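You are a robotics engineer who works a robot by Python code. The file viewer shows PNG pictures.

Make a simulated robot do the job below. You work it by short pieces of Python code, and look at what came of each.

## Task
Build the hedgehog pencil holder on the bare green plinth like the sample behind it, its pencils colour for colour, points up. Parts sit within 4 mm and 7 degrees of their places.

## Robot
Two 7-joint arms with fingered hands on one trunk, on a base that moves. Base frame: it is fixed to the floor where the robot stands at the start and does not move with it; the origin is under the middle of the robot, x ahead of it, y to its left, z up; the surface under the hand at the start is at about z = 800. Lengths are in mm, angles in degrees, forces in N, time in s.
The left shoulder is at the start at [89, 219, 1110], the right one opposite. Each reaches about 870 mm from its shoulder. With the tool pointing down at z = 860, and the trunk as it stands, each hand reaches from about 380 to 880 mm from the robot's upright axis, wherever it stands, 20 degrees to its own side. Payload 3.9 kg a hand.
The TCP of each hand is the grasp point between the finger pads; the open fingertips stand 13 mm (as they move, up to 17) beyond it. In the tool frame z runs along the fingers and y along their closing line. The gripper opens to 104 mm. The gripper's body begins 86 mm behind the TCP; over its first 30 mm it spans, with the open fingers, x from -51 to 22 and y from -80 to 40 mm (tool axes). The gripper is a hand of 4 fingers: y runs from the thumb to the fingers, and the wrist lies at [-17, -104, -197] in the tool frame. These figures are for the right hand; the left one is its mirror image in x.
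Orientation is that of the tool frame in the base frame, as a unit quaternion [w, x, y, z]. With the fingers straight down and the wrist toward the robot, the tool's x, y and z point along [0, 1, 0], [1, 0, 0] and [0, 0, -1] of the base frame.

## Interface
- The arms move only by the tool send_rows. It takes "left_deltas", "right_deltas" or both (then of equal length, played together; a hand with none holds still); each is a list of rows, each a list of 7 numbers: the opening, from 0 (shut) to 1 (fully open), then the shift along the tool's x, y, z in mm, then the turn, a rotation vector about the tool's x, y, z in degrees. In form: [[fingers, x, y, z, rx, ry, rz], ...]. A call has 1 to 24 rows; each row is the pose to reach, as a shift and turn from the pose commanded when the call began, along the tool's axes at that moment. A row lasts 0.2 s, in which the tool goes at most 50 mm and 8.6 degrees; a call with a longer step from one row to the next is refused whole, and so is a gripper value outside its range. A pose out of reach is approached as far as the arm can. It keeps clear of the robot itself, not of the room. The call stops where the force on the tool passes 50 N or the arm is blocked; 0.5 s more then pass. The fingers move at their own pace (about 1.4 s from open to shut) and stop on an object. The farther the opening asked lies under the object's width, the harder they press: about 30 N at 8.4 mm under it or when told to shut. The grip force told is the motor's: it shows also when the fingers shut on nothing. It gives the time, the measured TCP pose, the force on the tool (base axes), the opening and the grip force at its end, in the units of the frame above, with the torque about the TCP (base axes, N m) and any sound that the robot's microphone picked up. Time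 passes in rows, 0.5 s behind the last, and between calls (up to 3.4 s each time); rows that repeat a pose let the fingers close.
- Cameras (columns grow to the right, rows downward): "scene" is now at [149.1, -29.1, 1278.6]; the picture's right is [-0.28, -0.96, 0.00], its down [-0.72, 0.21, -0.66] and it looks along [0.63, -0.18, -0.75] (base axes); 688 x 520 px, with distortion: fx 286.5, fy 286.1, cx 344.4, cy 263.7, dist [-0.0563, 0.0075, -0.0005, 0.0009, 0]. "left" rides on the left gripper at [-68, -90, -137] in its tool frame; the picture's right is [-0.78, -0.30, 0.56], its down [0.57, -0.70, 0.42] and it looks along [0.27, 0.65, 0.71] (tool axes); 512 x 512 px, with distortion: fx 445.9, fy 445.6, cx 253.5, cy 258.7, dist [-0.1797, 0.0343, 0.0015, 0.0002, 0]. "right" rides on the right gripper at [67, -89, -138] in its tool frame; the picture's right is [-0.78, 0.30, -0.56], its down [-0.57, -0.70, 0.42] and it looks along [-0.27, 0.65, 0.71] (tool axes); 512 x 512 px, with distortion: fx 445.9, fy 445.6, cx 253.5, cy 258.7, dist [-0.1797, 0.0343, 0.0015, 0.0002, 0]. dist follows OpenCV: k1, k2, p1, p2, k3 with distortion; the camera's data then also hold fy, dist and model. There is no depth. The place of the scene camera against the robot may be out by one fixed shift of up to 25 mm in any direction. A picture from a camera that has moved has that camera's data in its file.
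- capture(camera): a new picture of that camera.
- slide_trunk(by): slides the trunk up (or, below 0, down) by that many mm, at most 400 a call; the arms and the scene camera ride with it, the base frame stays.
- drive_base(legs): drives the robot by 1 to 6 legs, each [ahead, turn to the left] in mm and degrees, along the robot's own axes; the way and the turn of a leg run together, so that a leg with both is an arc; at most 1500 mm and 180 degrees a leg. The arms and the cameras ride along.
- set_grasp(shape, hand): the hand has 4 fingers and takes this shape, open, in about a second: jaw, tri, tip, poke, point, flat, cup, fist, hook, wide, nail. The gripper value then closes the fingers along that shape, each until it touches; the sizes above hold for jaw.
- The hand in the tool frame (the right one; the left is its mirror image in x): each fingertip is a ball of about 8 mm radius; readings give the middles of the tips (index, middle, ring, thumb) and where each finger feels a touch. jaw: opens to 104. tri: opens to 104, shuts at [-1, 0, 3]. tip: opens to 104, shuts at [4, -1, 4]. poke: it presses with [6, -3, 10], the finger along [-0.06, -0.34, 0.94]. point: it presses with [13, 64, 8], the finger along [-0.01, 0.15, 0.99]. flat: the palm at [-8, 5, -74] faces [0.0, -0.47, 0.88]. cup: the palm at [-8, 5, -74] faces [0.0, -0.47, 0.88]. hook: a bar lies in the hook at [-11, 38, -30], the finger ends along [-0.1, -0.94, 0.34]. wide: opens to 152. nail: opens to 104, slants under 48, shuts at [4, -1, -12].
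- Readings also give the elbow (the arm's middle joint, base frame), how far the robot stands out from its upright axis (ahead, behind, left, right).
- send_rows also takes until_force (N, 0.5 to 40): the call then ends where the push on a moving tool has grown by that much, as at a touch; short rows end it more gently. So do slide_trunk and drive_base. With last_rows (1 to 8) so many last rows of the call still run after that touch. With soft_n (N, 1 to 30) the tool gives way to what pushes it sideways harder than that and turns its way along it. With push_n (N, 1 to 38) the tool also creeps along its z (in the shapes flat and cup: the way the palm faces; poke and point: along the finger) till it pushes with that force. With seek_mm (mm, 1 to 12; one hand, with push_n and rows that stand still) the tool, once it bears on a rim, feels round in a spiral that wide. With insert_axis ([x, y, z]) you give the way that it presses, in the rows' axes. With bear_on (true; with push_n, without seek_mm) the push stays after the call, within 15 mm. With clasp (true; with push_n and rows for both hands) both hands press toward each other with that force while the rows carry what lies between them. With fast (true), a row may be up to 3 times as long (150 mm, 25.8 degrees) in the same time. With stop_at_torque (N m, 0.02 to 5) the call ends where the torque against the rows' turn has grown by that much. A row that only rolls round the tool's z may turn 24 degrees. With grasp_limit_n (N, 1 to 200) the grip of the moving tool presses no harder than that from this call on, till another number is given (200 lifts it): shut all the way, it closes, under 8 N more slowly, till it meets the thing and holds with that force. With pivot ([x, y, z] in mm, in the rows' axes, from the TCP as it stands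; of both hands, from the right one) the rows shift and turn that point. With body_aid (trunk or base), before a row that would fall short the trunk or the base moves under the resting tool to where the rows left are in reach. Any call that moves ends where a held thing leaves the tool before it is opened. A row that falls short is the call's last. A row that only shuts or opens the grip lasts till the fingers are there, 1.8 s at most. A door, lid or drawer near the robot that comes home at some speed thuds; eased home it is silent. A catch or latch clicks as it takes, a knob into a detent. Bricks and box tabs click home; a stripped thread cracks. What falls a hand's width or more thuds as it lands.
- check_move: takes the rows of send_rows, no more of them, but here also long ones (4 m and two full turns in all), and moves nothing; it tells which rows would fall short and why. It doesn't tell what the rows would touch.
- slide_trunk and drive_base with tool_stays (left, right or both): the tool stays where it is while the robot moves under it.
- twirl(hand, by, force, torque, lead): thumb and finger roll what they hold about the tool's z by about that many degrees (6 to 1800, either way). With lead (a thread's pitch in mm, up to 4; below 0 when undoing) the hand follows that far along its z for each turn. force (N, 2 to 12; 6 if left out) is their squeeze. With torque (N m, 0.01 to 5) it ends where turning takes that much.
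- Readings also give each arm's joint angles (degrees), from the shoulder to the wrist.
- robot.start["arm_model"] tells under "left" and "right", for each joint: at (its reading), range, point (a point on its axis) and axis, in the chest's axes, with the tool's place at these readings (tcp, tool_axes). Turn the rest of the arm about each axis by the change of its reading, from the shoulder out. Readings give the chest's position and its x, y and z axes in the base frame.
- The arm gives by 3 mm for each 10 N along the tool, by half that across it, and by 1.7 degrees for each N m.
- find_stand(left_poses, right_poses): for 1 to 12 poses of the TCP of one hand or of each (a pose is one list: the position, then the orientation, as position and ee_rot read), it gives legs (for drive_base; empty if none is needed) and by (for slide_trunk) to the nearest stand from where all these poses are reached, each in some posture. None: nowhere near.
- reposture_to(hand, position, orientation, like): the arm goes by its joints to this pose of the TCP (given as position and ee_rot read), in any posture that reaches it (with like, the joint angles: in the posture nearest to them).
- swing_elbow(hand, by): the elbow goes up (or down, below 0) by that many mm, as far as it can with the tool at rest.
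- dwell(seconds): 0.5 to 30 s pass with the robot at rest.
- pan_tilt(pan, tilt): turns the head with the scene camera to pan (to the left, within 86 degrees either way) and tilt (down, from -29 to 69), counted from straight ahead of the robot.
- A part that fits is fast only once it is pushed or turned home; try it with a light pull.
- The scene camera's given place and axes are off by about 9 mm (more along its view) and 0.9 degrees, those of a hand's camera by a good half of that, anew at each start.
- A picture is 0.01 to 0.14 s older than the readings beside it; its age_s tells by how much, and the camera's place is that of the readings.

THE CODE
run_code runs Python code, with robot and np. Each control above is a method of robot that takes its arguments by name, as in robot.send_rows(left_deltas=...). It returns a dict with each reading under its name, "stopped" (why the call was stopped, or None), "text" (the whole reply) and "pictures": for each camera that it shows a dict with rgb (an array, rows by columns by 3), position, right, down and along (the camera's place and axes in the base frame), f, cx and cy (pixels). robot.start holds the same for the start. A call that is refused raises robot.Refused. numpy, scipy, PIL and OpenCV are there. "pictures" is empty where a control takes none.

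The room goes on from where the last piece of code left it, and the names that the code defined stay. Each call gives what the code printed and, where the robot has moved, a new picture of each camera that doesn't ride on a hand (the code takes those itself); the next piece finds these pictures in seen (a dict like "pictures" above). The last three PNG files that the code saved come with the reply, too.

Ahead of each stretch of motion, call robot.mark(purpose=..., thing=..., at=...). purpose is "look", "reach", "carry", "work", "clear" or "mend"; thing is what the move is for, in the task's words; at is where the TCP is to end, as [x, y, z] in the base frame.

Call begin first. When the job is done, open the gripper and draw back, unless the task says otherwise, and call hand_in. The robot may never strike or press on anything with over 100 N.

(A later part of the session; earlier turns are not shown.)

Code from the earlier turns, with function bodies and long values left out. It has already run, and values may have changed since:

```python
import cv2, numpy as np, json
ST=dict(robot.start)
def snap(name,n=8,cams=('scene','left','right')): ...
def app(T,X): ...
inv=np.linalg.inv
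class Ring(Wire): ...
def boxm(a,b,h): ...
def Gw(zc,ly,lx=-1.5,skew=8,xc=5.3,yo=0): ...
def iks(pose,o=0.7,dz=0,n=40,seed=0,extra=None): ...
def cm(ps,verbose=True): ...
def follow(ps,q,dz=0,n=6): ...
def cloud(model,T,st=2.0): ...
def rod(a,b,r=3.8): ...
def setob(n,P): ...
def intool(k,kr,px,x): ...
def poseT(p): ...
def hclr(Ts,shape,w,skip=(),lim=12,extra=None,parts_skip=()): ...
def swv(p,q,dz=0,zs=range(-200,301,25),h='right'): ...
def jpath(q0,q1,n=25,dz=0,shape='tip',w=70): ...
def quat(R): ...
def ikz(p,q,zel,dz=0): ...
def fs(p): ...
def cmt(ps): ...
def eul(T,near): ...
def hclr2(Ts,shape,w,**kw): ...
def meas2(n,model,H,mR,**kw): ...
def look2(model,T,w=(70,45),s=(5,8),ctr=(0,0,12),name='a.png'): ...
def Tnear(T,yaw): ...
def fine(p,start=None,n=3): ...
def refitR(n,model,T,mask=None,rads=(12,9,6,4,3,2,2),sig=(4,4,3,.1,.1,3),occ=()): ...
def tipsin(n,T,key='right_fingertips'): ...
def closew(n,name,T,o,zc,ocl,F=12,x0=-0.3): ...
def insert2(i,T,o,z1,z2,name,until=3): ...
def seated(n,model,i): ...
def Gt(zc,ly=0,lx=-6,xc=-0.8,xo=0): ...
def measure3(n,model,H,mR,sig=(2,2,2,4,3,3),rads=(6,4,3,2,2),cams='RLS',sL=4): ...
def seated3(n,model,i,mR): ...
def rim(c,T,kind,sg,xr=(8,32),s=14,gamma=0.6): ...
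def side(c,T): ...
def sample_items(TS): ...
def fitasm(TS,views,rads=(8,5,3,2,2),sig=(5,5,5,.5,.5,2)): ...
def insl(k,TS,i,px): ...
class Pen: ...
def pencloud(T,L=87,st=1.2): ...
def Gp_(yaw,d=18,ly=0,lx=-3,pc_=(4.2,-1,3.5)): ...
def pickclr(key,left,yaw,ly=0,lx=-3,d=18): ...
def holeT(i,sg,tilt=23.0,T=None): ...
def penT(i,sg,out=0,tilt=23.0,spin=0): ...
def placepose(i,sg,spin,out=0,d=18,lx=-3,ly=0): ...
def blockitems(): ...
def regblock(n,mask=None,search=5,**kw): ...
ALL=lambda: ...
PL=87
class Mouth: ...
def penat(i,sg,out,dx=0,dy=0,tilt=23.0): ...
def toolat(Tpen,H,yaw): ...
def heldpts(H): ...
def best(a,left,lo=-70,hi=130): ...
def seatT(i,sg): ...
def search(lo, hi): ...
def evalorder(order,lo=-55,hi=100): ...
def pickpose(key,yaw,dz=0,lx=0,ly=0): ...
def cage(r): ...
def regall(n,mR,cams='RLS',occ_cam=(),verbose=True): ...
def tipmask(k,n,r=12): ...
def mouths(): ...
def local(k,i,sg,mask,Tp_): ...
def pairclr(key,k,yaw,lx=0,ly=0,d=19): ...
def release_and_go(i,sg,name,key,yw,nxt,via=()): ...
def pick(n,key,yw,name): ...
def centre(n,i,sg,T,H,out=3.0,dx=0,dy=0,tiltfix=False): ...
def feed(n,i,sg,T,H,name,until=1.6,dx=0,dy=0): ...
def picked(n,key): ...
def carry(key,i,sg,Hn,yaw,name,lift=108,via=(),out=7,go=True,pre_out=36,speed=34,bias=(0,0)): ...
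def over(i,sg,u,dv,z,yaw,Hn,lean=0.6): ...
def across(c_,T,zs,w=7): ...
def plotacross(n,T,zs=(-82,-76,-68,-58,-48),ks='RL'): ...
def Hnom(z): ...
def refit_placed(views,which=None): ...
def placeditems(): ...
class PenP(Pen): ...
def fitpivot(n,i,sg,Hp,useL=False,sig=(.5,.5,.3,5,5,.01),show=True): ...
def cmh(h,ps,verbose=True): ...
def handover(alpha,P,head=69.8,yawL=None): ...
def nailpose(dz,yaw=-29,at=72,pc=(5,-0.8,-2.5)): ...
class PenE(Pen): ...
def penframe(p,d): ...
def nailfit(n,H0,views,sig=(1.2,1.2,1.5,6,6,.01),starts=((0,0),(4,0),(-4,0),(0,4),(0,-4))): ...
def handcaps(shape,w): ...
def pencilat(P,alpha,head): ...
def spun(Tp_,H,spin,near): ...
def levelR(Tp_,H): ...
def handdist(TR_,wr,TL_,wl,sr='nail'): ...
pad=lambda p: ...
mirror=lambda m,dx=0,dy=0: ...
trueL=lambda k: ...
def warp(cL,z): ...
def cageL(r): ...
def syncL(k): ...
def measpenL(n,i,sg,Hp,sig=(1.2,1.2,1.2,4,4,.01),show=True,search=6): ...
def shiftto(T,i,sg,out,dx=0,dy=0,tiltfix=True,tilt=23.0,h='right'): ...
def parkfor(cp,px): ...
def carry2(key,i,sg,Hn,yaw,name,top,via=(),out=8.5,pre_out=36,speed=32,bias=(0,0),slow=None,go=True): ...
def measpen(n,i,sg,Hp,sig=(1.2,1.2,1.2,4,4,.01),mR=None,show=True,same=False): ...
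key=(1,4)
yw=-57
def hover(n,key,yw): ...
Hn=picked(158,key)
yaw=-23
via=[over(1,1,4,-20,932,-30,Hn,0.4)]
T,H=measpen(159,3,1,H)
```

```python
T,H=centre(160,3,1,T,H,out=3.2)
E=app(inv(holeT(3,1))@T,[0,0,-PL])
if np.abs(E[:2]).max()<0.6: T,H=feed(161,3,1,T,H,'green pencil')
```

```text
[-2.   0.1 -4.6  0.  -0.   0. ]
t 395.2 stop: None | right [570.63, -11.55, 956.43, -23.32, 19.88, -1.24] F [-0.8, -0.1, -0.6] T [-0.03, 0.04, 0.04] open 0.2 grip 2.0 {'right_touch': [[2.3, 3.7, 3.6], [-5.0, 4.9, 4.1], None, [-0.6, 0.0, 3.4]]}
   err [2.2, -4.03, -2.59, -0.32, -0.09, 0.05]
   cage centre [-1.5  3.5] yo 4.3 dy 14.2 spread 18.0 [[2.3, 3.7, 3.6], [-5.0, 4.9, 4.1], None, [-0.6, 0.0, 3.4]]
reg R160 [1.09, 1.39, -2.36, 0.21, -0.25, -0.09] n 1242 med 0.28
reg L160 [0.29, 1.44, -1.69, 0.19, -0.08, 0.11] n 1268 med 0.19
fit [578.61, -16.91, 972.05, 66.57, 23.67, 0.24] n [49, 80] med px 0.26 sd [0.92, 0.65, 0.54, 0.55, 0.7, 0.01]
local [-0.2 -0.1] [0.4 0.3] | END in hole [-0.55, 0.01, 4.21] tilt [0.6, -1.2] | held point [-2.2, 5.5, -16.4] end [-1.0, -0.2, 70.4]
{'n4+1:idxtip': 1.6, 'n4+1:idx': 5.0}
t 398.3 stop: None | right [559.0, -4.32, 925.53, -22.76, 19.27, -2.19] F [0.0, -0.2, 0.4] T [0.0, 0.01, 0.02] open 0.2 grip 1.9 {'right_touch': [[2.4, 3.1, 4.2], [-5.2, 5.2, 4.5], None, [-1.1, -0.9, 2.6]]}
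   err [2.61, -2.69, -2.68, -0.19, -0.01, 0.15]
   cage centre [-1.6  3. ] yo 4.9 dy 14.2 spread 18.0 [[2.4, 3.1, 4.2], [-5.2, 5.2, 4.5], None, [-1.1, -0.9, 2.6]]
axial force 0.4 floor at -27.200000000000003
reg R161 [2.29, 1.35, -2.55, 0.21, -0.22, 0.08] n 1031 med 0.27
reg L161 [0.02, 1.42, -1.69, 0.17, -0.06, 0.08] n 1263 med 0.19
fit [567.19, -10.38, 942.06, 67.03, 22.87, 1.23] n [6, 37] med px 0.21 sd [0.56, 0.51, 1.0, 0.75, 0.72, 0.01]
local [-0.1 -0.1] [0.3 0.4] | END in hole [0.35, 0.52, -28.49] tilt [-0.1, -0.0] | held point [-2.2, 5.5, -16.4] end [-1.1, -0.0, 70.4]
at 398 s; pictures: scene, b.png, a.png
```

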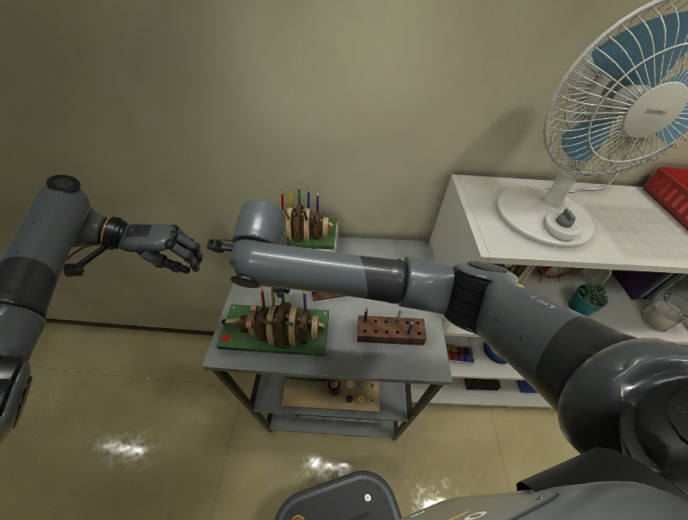

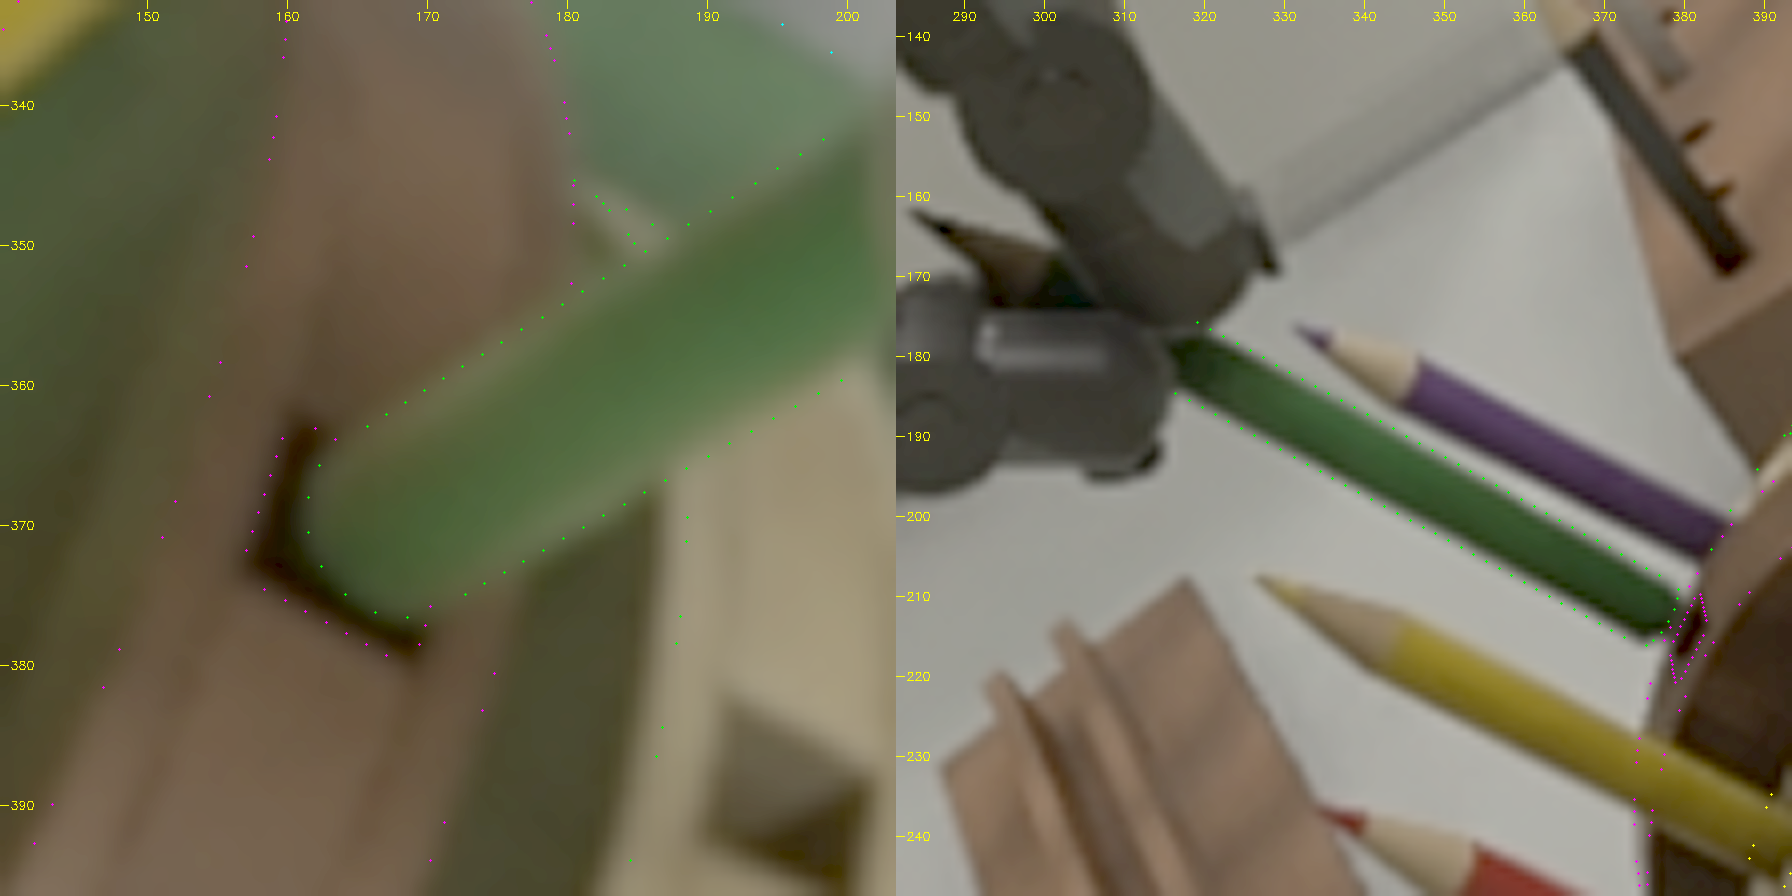

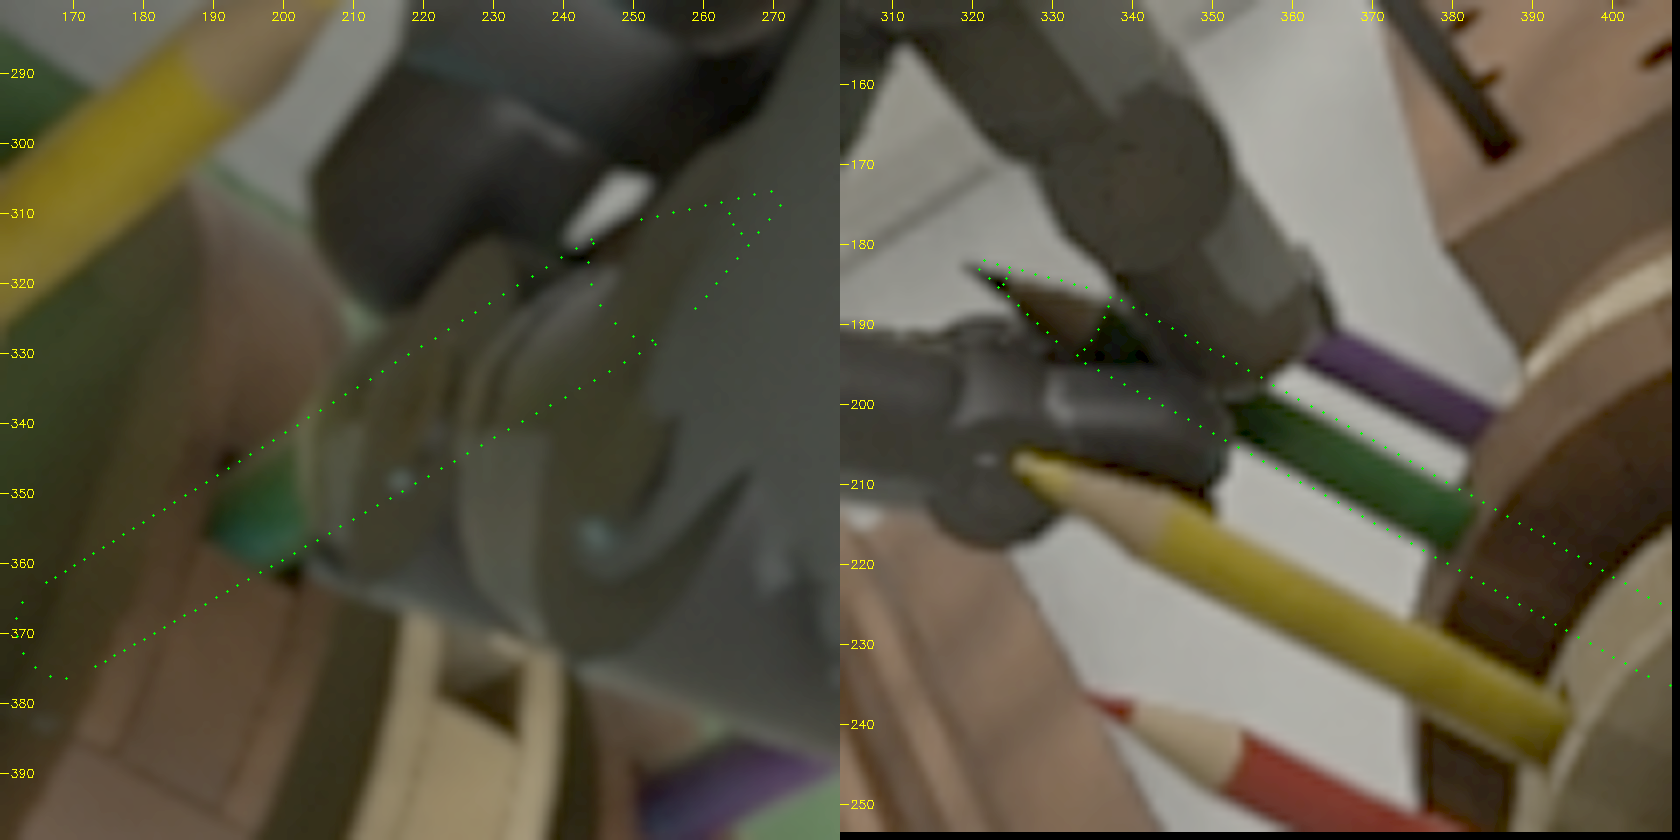

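```python
key=(0,4); yw=-42
r=release_and_go(3,1,'green pencil',key,yw,'blue pencil')
if r is not None: hover(162,key,yw)
```

```text
12 {'p04:idxtip': 12.0, 'p04:midtip': 11.3}
    every row is in reach
t 399.2 stop: None | right [558.44, -4.01, 925.97, -22.88, 19.28, -2.22] F [0.3, -0.6, 0.5] T [-0.02, -0.05, -0.02] open 10.1 grip 0.1 {'right_mean force': [-0.14, -0.24, 0.32]}
[[7.7, 12.9, 4.4], [-10.9, 12.5, 3.4], [-30.6, -7.0, -54.0], [-0.5, -13.9, 3.3]]
t 402.0 stop: None | right [418.53, -269.15, 907.09, -42.32, -0.19, 0.1] F [-0.3, -0.6, -0.5] T [0.01, -0.02, 0.01] open 10.3 grip 0.0 {}
   err [0.65, -0.41, -2.82, -0.32, -0.19, 0.1]
[[7.7, 12.9, 4.4], [-10.9, 12.5, 3.4], [-30.6, -7.0, -54.0], [-0.5, -13.9, 3.3]]
reg R162 [1.47, -0.73, -2.3, -0.01, -0.02, -0.05] n 371 med 0.20
[ 418.1 -268.8  909.8  -42.3   -0.1    0.1] [ 417.9 -268.7  909.9  -42.     0.     0. ]
reg L162 [-0.4, 1.19, -1.46, 0.11, 0.02, 0.08] n 870 med 0.27
at 402 s; pictures: scene, a.png
```

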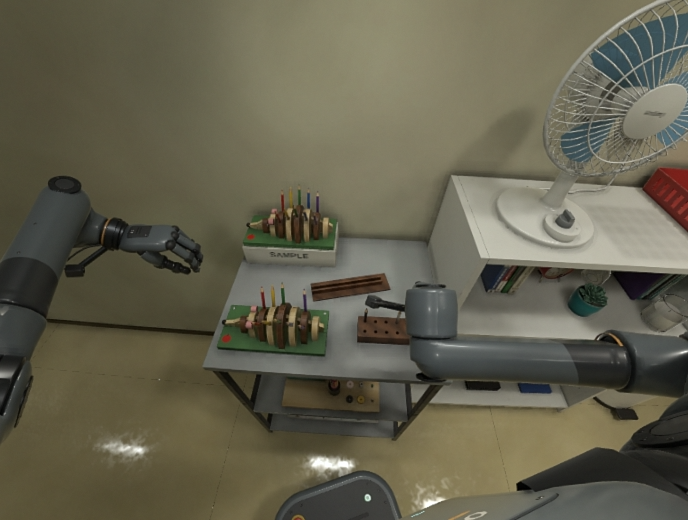

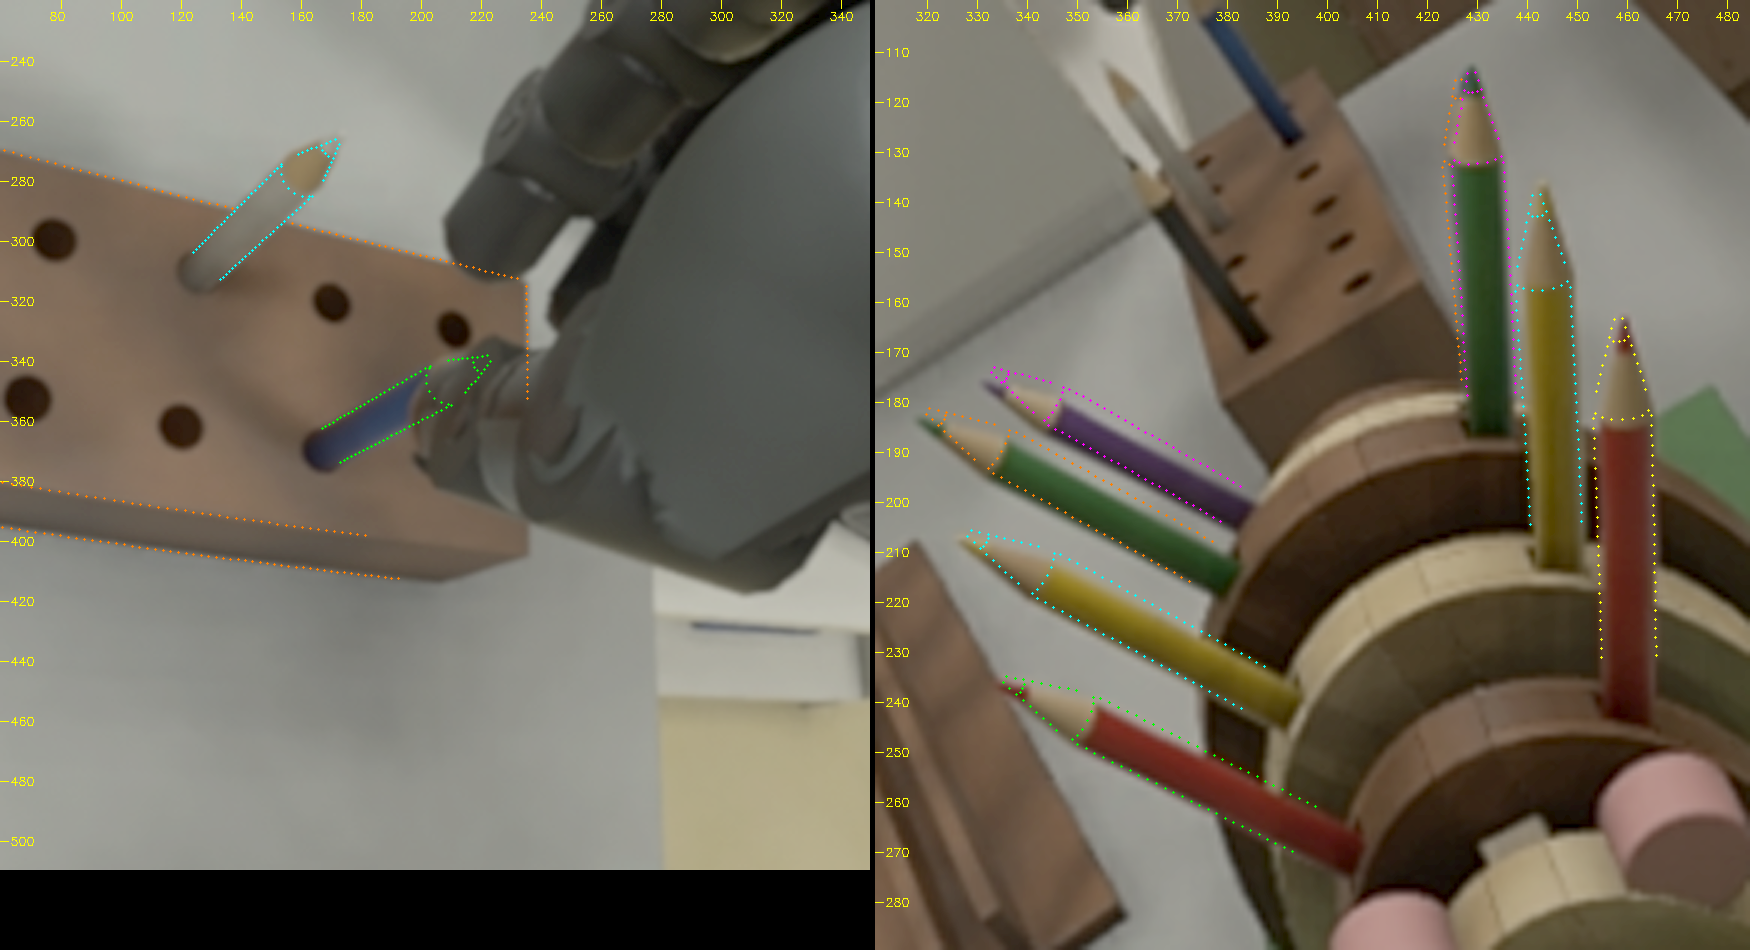

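```python
r=pick(162,key,yw,'blue pencil')
Hn=picked(163,key)
yaw=-21
for top in (992,1000):
  for via in ([],[over(1,1,2,-24,925,-26,Hn,0.4)],[over(1,1,4,-10,925,-26,Hn,0.5)],[over(1,1,4,-10,932,-26,Hn,0.5)]):
    print(top,[np.round(v,0).tolist() for v in via]); carry2(key,2,1,Hn,yaw,'blue pencil',top,via=via,bias=(-2.4,2.0),go=False)
print(toolat(penat(2,1,36),Hn,yaw).round(1))
```

```text
sync [0.18, -0.06, -0.08, -0.29, -0.15, 0.08]
4 {'p04:midtip': 3.4, 'p04:idxtip': 4.3, 'p04:thumbtip': 4.5}
t 403.8 stop: None | right [418.6, -269.89, 874.43, -42.35, -0.11, 0.13] F [-0.2, 0.4, 0.2] T [0.02, -0.02, 0.01] open 10.3 grip 0.0 {}
   err [0.72, -1.14, -2.48, -0.35, -0.11, 0.13]
t 404.7 stop: None | right [418.64, -269.73, 874.98, -42.35, -0.13, 0.13] F [-0.5, -0.8, 0.6] T [-0.02, 0.0, -0.01] open 0.0 grip 1.6 {'right_mean force': [0.12, -0.04, 0.28], 'right_touch': [[1.2, 1.9, 4.4], [-5.2, 3.1, 4.5], None, [-1.4, -2.4, 3.4]]}
[[7.9, 5.1, 4.9], [-11.3, 7.7, 3.6], [-30.6, -7.0, -54.0], [0.2, -9.1, 2.4]]
   cage centre [-2.3  1.1] yo 5.3 dy 15.5 spread 19.2 [[1.2, 1.9, 4.4], [-5.2, 3.1, 4.5], None, [-1.4, -2.4, 3.4]]
reg R163 [0.72, -0.62, -2.73, 0.02, -0.04, -0.07] n 331 med 0.20
pencil point in tool [ -2.2   2.1 -16.1]
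992 []
17 {'n1+1:held': 4.9, 'n3+1:idxtip': 7.6, 'lightB:held': 10.0, 'big:held': 12.8}
992 [[508.0, -66.0, 995.0, -26.0, 6.0, -1.0]]
17 {'n3+1:idxtip': 7.6, 'lightB:held': 10.0, 'big:held': 12.8}
992 [[517.0, -54.0, 995.0, -26.0, 8.0, -1.0]]
17 {'n3+1:idxtip': 7.6, 'lightB:held': 10.0, 'big:held': 12.8}
992 [[517.0, -54.0, 1002.0, -26.0, 8.0, -1.0]]
17 {'n3+1:idxtip': 7.6, 'lightB:held': 10.0, 'big:held': 12.8}
1000 []
17 {'n1+1:held': 4.9, 'n3+1:idxtip': 7.6, 'lightB:held': 10.0, 'big:held': 12.8}
1000 [[508.0, -66.0, 995.0, -26.0, 6.0, -1.0]]
18 {'n3+1:idxtip': 7.6, 'lightB:held': 10.0, 'big:held': 12.8}
1000 [[517.0, -54.0, 995.0, -26.0, 8.0, -1.0]]
18 {'n3+1:idxtip': 7.6, 'lightB:held': 10.0, 'big:held': 12.8}
1000 [[517.0, -54.0, 1002.0, -26.0, 8.0, -1.0]]
18 {'n3+1:idxtip': 7.6, 'lightB:held': 10.0, 'big:held': 12.8}
[572.8 -37.7 977.5 -21.   20.   -0.4]
at 405 s; pictures: scene, a.png
```

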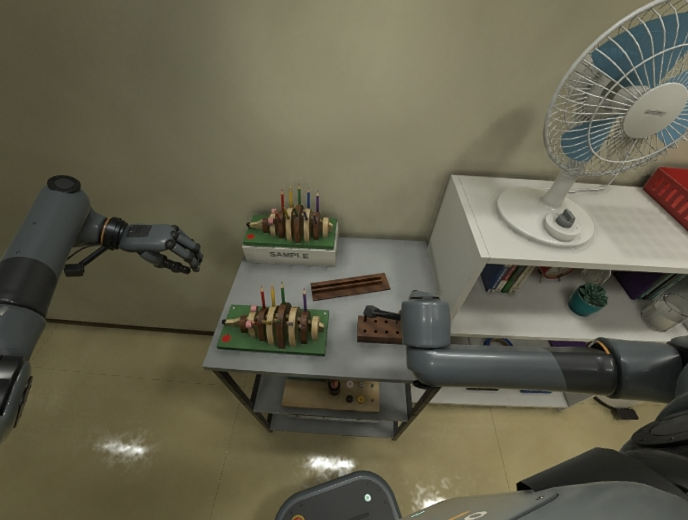

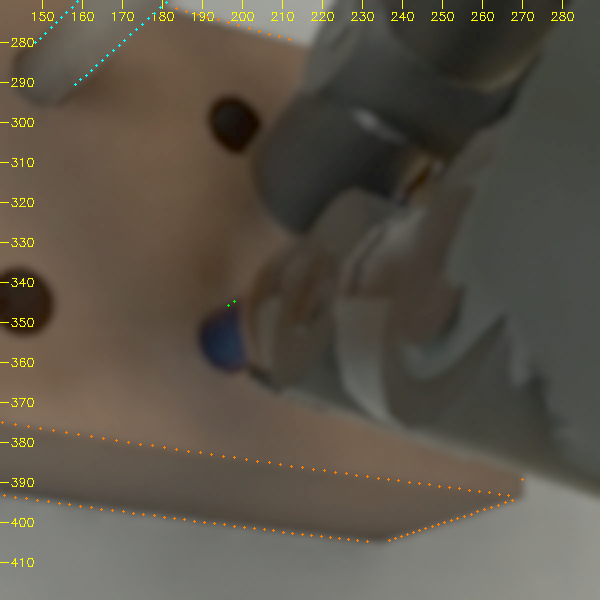

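```python
via=[over(1,1,4,-10,925,-26,Hn,0.5)]
yaw=-23
r=carry2(key,2,1,Hn,yaw,'blue pencil',994,via=via,bias=(-2.4,1.6))
snap(164)
T,H=measpen(164,2,1,Hn,sig=(1.2,1.2,1.5,6,6,.01),show=False); T,H=measpen(164,2,1,H)
```

```text
17 {'n3+1:idxtip': 8.2, 'lightB:held': 10.0, 'big:held': 13.3}
    every row is in reach
t 408.6 stop: None | right [563.23, -31.87, 950.55, -23.14, 19.92, -1.2] F [0.1, -0.1, 0.0] T [-0.03, -0.01, -0.01] open 0.0 grip 1.2 {'right_touch': [[1.7, 1.3, 4.4], [-5.7, 2.9, 4.3], None, [-1.4, -1.9, 2.9]]}
   err [1.95, -0.24, -2.59, -0.14, -0.05, 0.09]
   cage centre [-2.1  1.6] yo 4.8 dy 16.3 spread 19.2 [[1.7, 1.3, 4.4], [-5.7, 2.9, 4.3], None, [-1.4, -1.9, 2.9]]
reg R164 [2.33, 2.31, -1.09, 0.09, -0.24, -0.04] n 1210 med 0.30
reg L164 [0.24, 1.28, -1.73, 0.18, -0.09, 0.09] n 1263 med 0.19
fit [568.94, -38.9, 965.31, 67.06, 24.53, 1.19] n [31, 81] med px 0.19 sd [0.98, 0.69, 0.79, 0.64, 0.81, 0.01]
local [0.3 0.2] None | END in hole [-4.46, -0.45, 7.24] tilt [1.6, -0.2] | held point [-2.0, 4.2, -15.6] end [-2.4, -2.7, 71.1]
reg R164 [2.33, 2.31, -1.09, 0.09, -0.24, -0.04] n 1210 med 0.29
reg L164 [0.24, 1.28, -1.73, 0.18, -0.09, 0.09] n 1263 med 0.19
fit [569.05, -38.8, 965.73, 67.92, 23.52, 3.12] n [45, 81] med px 0.18 sd [0.87, 0.67, 0.7, 0.62, 0.7, 0.01]
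local [0.3 0.2] None | END in hole [-3.15, -3.61, 7.68] tilt [0.6, 2.0] | held point [-1.9, 4.1, -16.0] end [-5.5, -1.2, 70.7]
at 409 s; pictures: scene, b.png, a.png
```

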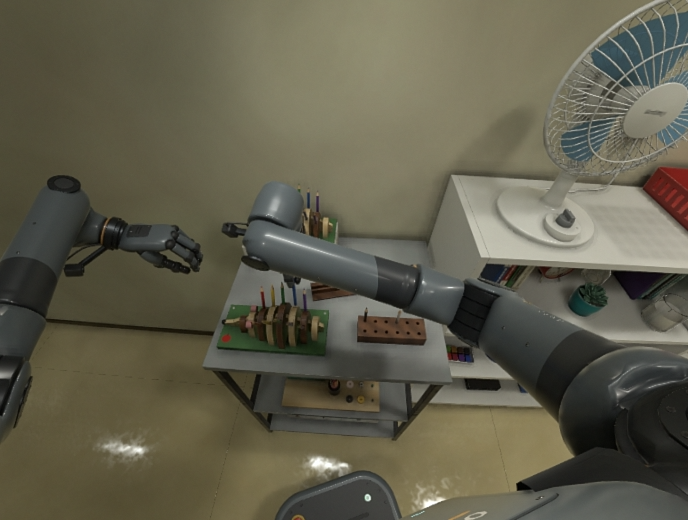

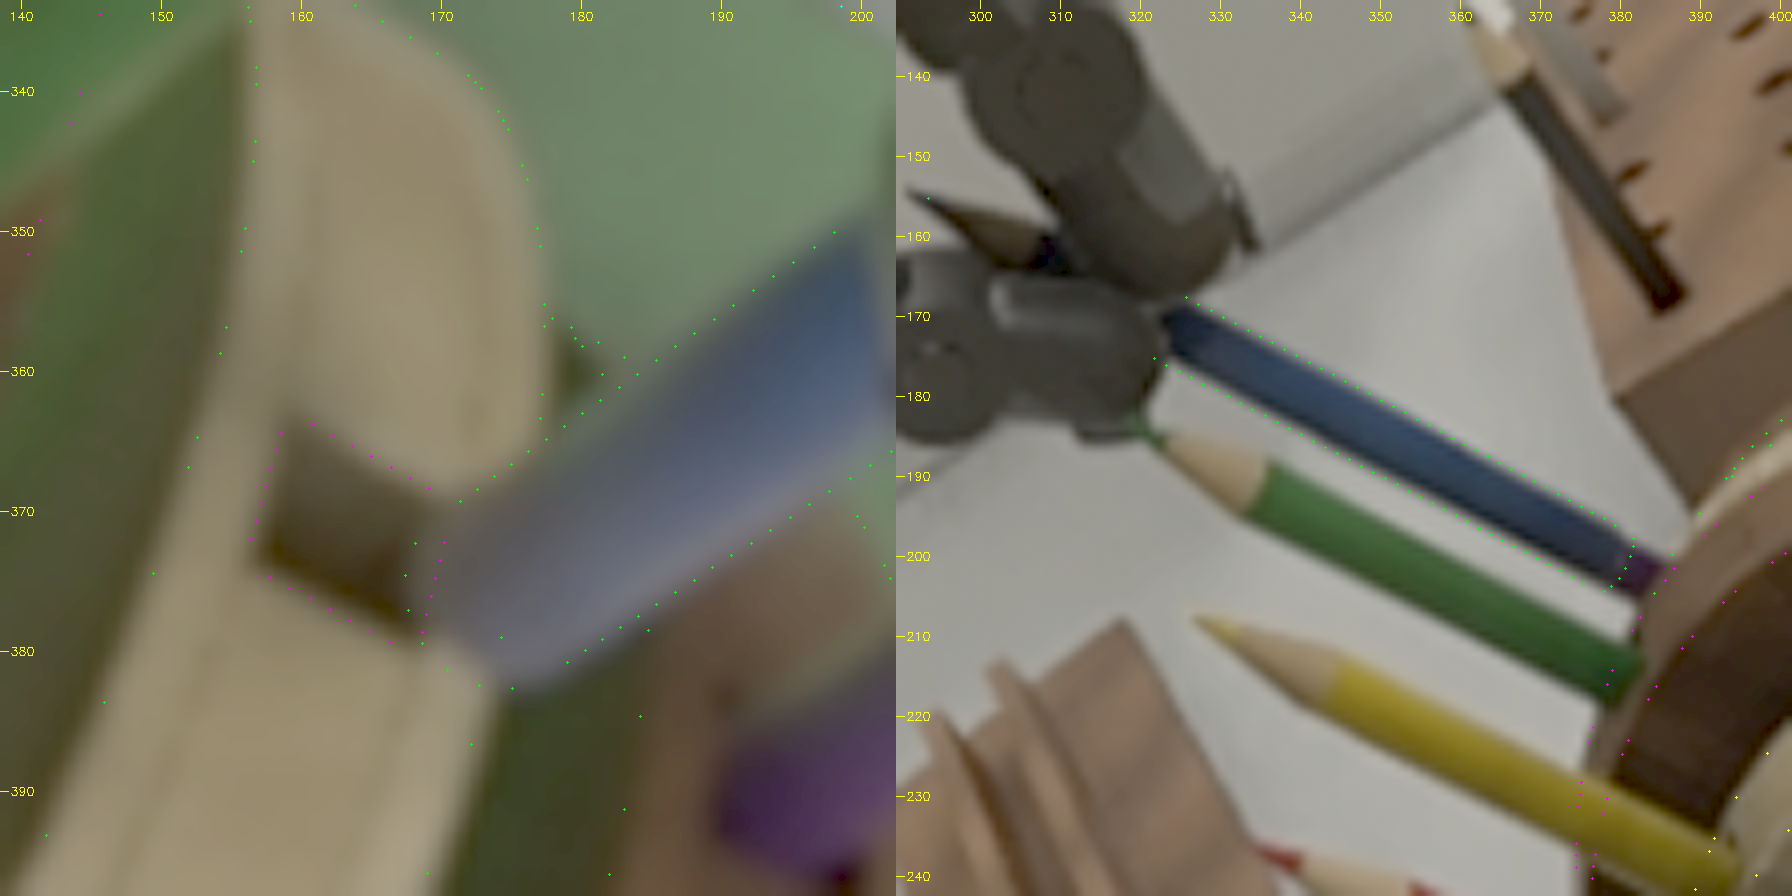

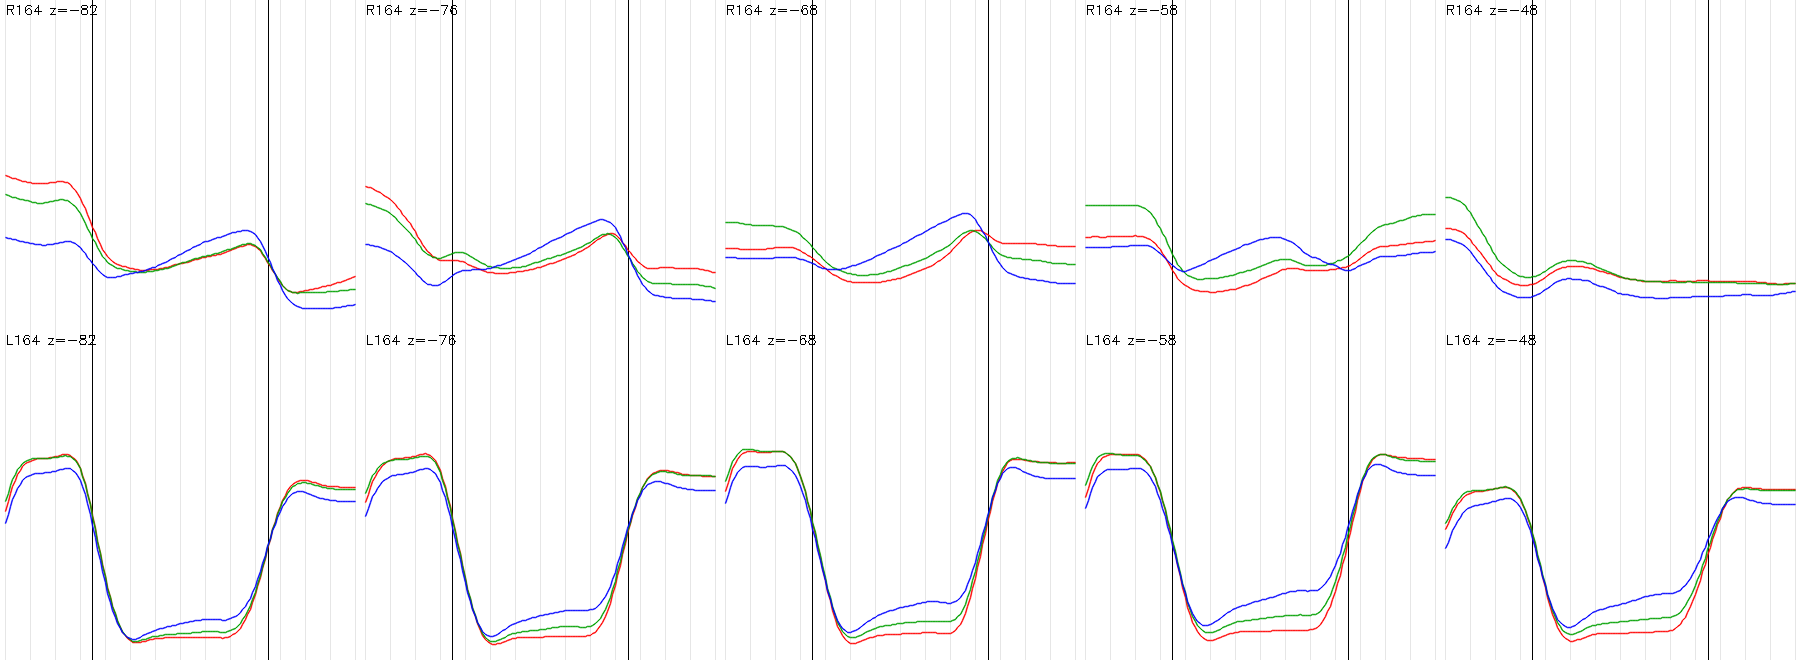

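```python
T,H=measpen(164,2,1,H,show=False)
t=shiftto(T,2,1,3.6,0,0,tiltfix=True); print(t.round(2),hclr2([poseT(t)],'tri',0,lim=14))
T,H=centre(165,2,1,T,H,out=3.6,tiltfix=True)
```

```text
reg R164 [2.34, 2.3, -1.1, 0.09, -0.24, -0.04] n 1215 med 0.30
reg L164 [0.24, 1.28, -1.73, 0.18, -0.09, 0.09] n 1263 med 0.19
fit [569.08, -38.63, 966.39, 67.96, 23.25, 3.2] n [46, 81] med px 0.19 sd [0.86, 0.64, 0.69, 0.57, 0.68, 0.01]
local [0.3 0.1] None | END in hole [-3.04, -3.6, 8.27] tilt [0.4, 2.1] | held point [-1.7, 3.8, -16.6] end [-5.4, -1.1, 70.2]
[562.2 -30.9 948.  -23.8  19.7   0.7] {'n3+1:idxtip': 7.2, 'n3+1:thumbtip': 12.8}
[ 0.9  0.7 -5.1 -0.8 -0.2  2. ]
t 409.4 stop: None | right [564.41, -32.08, 944.94, -23.96, 19.66, 0.72] F [0.1, 0.7, -0.6] T [0.0, -0.02, 0.01] open 0.0 grip 2.1 {'right_touch': [[1.9, 0.7, 3.9], [-5.8, 2.2, 4.4], None, [-1.3, -1.3, 3.1]]}
   err [2.21, -1.15, -3.07, -0.13, -0.06, 0.05]
   cage centre [-1.9  2. ] yo 4.4 dy 16.3 spread 19.2 [[1.9, 0.7, 3.9], [-5.8, 2.2, 4.4], None, [-1.3, -1.3, 3.1]]
reg R165 [2.72, 2.18, -2.13, 0.03, -0.24, -0.13] n 1180 med 0.32
reg L165 [0.17, 1.47, -1.66, 0.18, -0.09, 0.09] n 1257 med 0.19
fit [569.98, -39.15, 962.82, 67.18, 23.37, 1.33] n [44, 52] med px 0.16 sd [0.88, 0.61, 0.61, 0.55, 0.7, 0.01]
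local [0.3 0.1] None | END in hole [-0.76, -0.71, 5.32] tilt [0.4, 0.1] | held point [-1.4, 3.7, -17.6] end [-5.1, -1.7, 69.1]
at 409 s; pictures: scene, b.png, a.png
```

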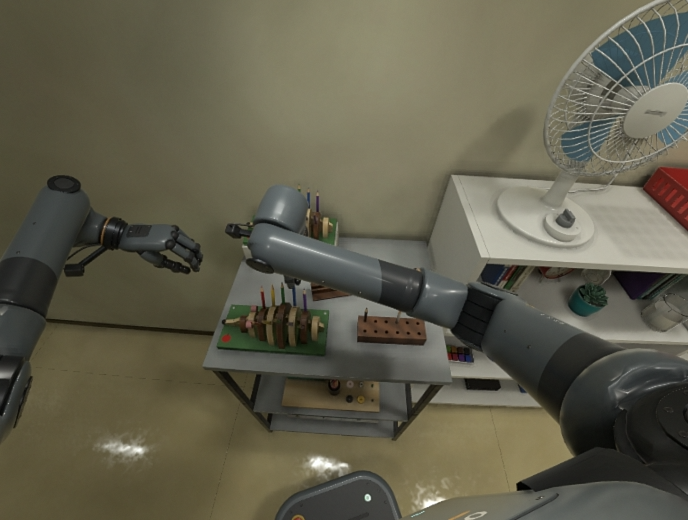

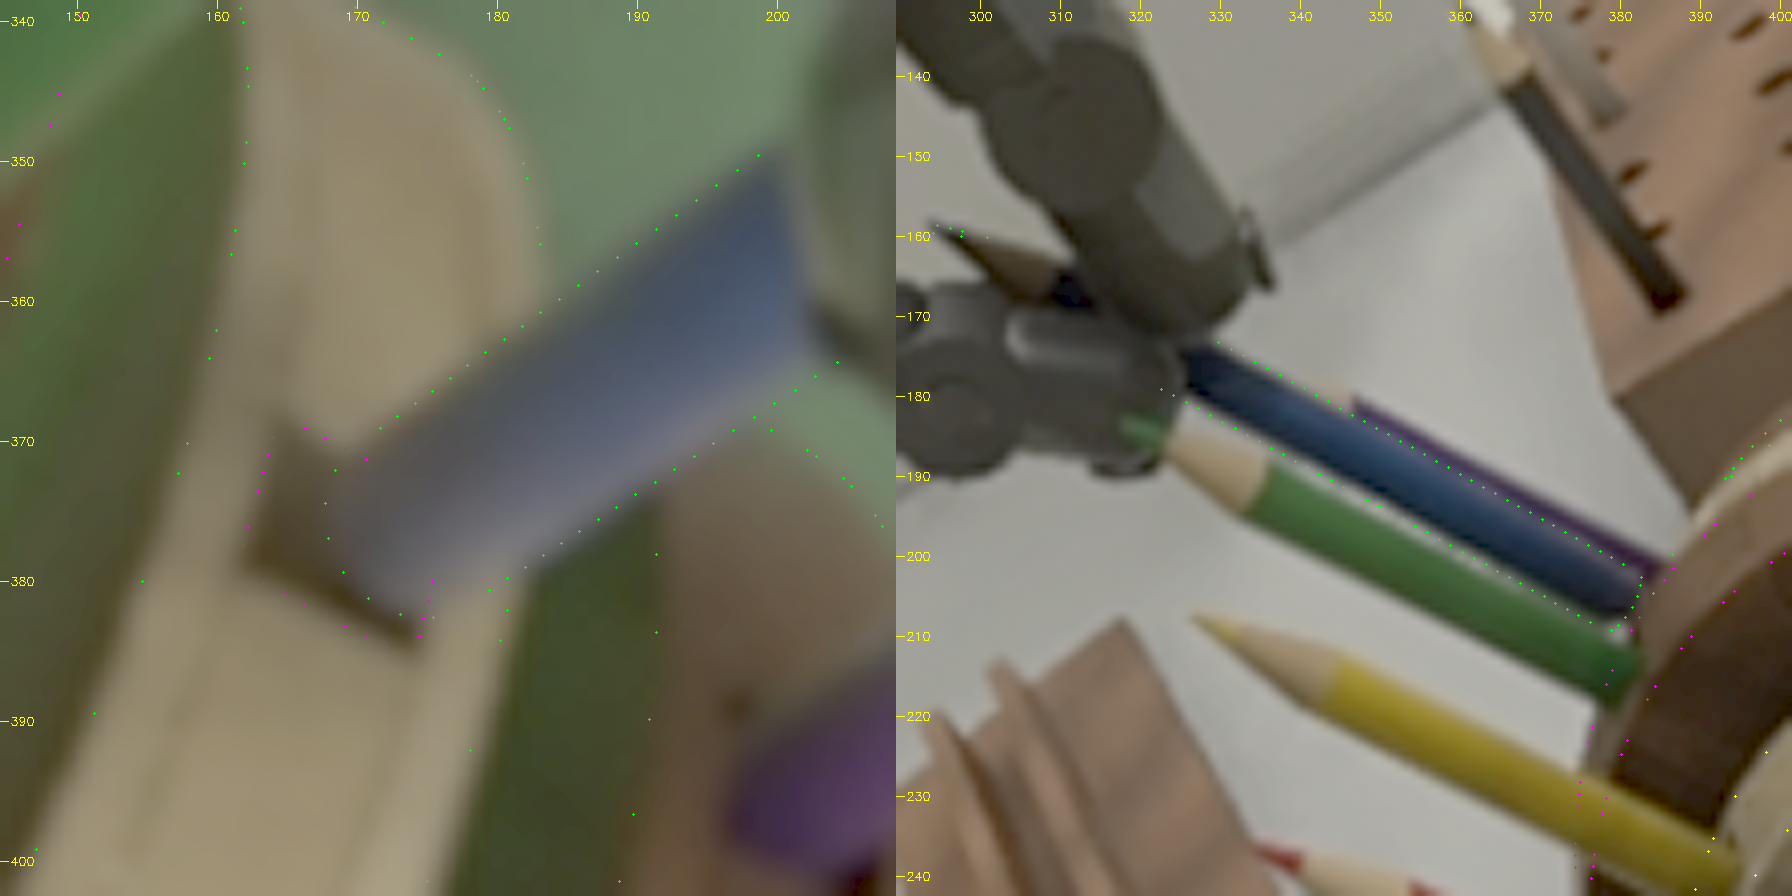

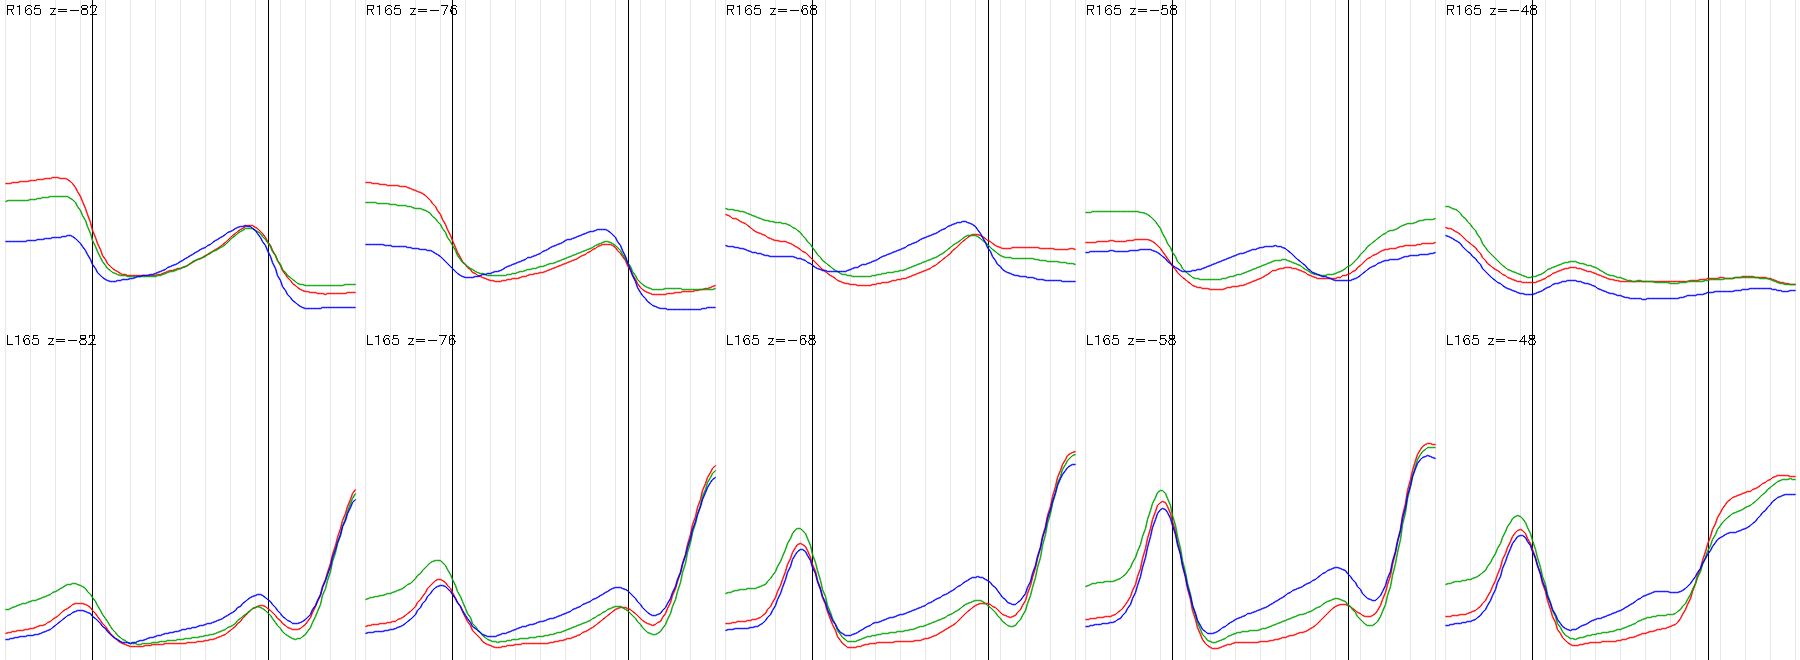

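```python
T,H=centre(166,2,1,T,H,out=2.6)
print(fitpivot(166,2,1,H))
```

```text
[-0.1  0.8 -2.8  0.   0.   0. ]
t 409.9 stop: None | right [563.94, -31.82, 941.46, -23.93, 19.78, 0.46] F [-0.3, -0.8, 0.6] T [0.02, -0.04, 0.01] open 0.0 grip 1.5 {'right_touch': [[2.0, 0.9, 4.3], [-6.3, 3.3, 3.5], None, [-0.9, -2.3, 3.4]]}
   err [1.83, -1.69, -3.74, -0.1, 0.06, -0.22]
   cage centre [-2.2  1.3] yo 5.1 dy 16.3 spread 19.2 [[2.0, 0.9, 4.3], [-6.3, 3.3, 3.5], None, [-0.9, -2.3, 3.4]]
reg R166 [2.32, 1.5, -1.46, 0.1, -0.27, 0.01] n 1133 med 0.32
reg L166 [0.24, 1.47, -1.75, 0.18, -0.09, 0.1] n 1262 med 0.19
fit [570.6, -38.29, 959.34, 67.13, 23.42, 1.51] n [46, 43] med px 0.13 sd [0.86, 0.61, 0.77, 0.54, 0.67, 0.01]
local [0.3 0.2] None | END in hole [0.78, 0.09, 2.24] tilt [0.5, 0.2] | held point [-1.2, 3.5, -18.3] end [-4.9, -1.9, 68.4]
score 32 med 0.06 END in hole [0.92, 0.04, 2.23] tilt [0.3, 0.3] | pinch [-2.1, 2.2, 2.1] end [-5.0, -1.8, 68.4]
(array([[  0.4,  -0.8,   0.4, 570.6],
       [  0.9,   0.4,  -0.1, -38.2],
       [ -0. ,   0.4,   0.9, 959.4],
       [  0. ,   0. ,   0. ,   1. ]]), array([[  1. ,  -0. ,   0. ,  -1.2],
       [ -0. ,  -1. ,   0.1,   3.4],
       [  0. ,  -0.1,  -1. , -18.3],
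       [  0. ,   0. ,   0. ,   1. ]]))
at 410 s; pictures: scene, b.png, a.png
```

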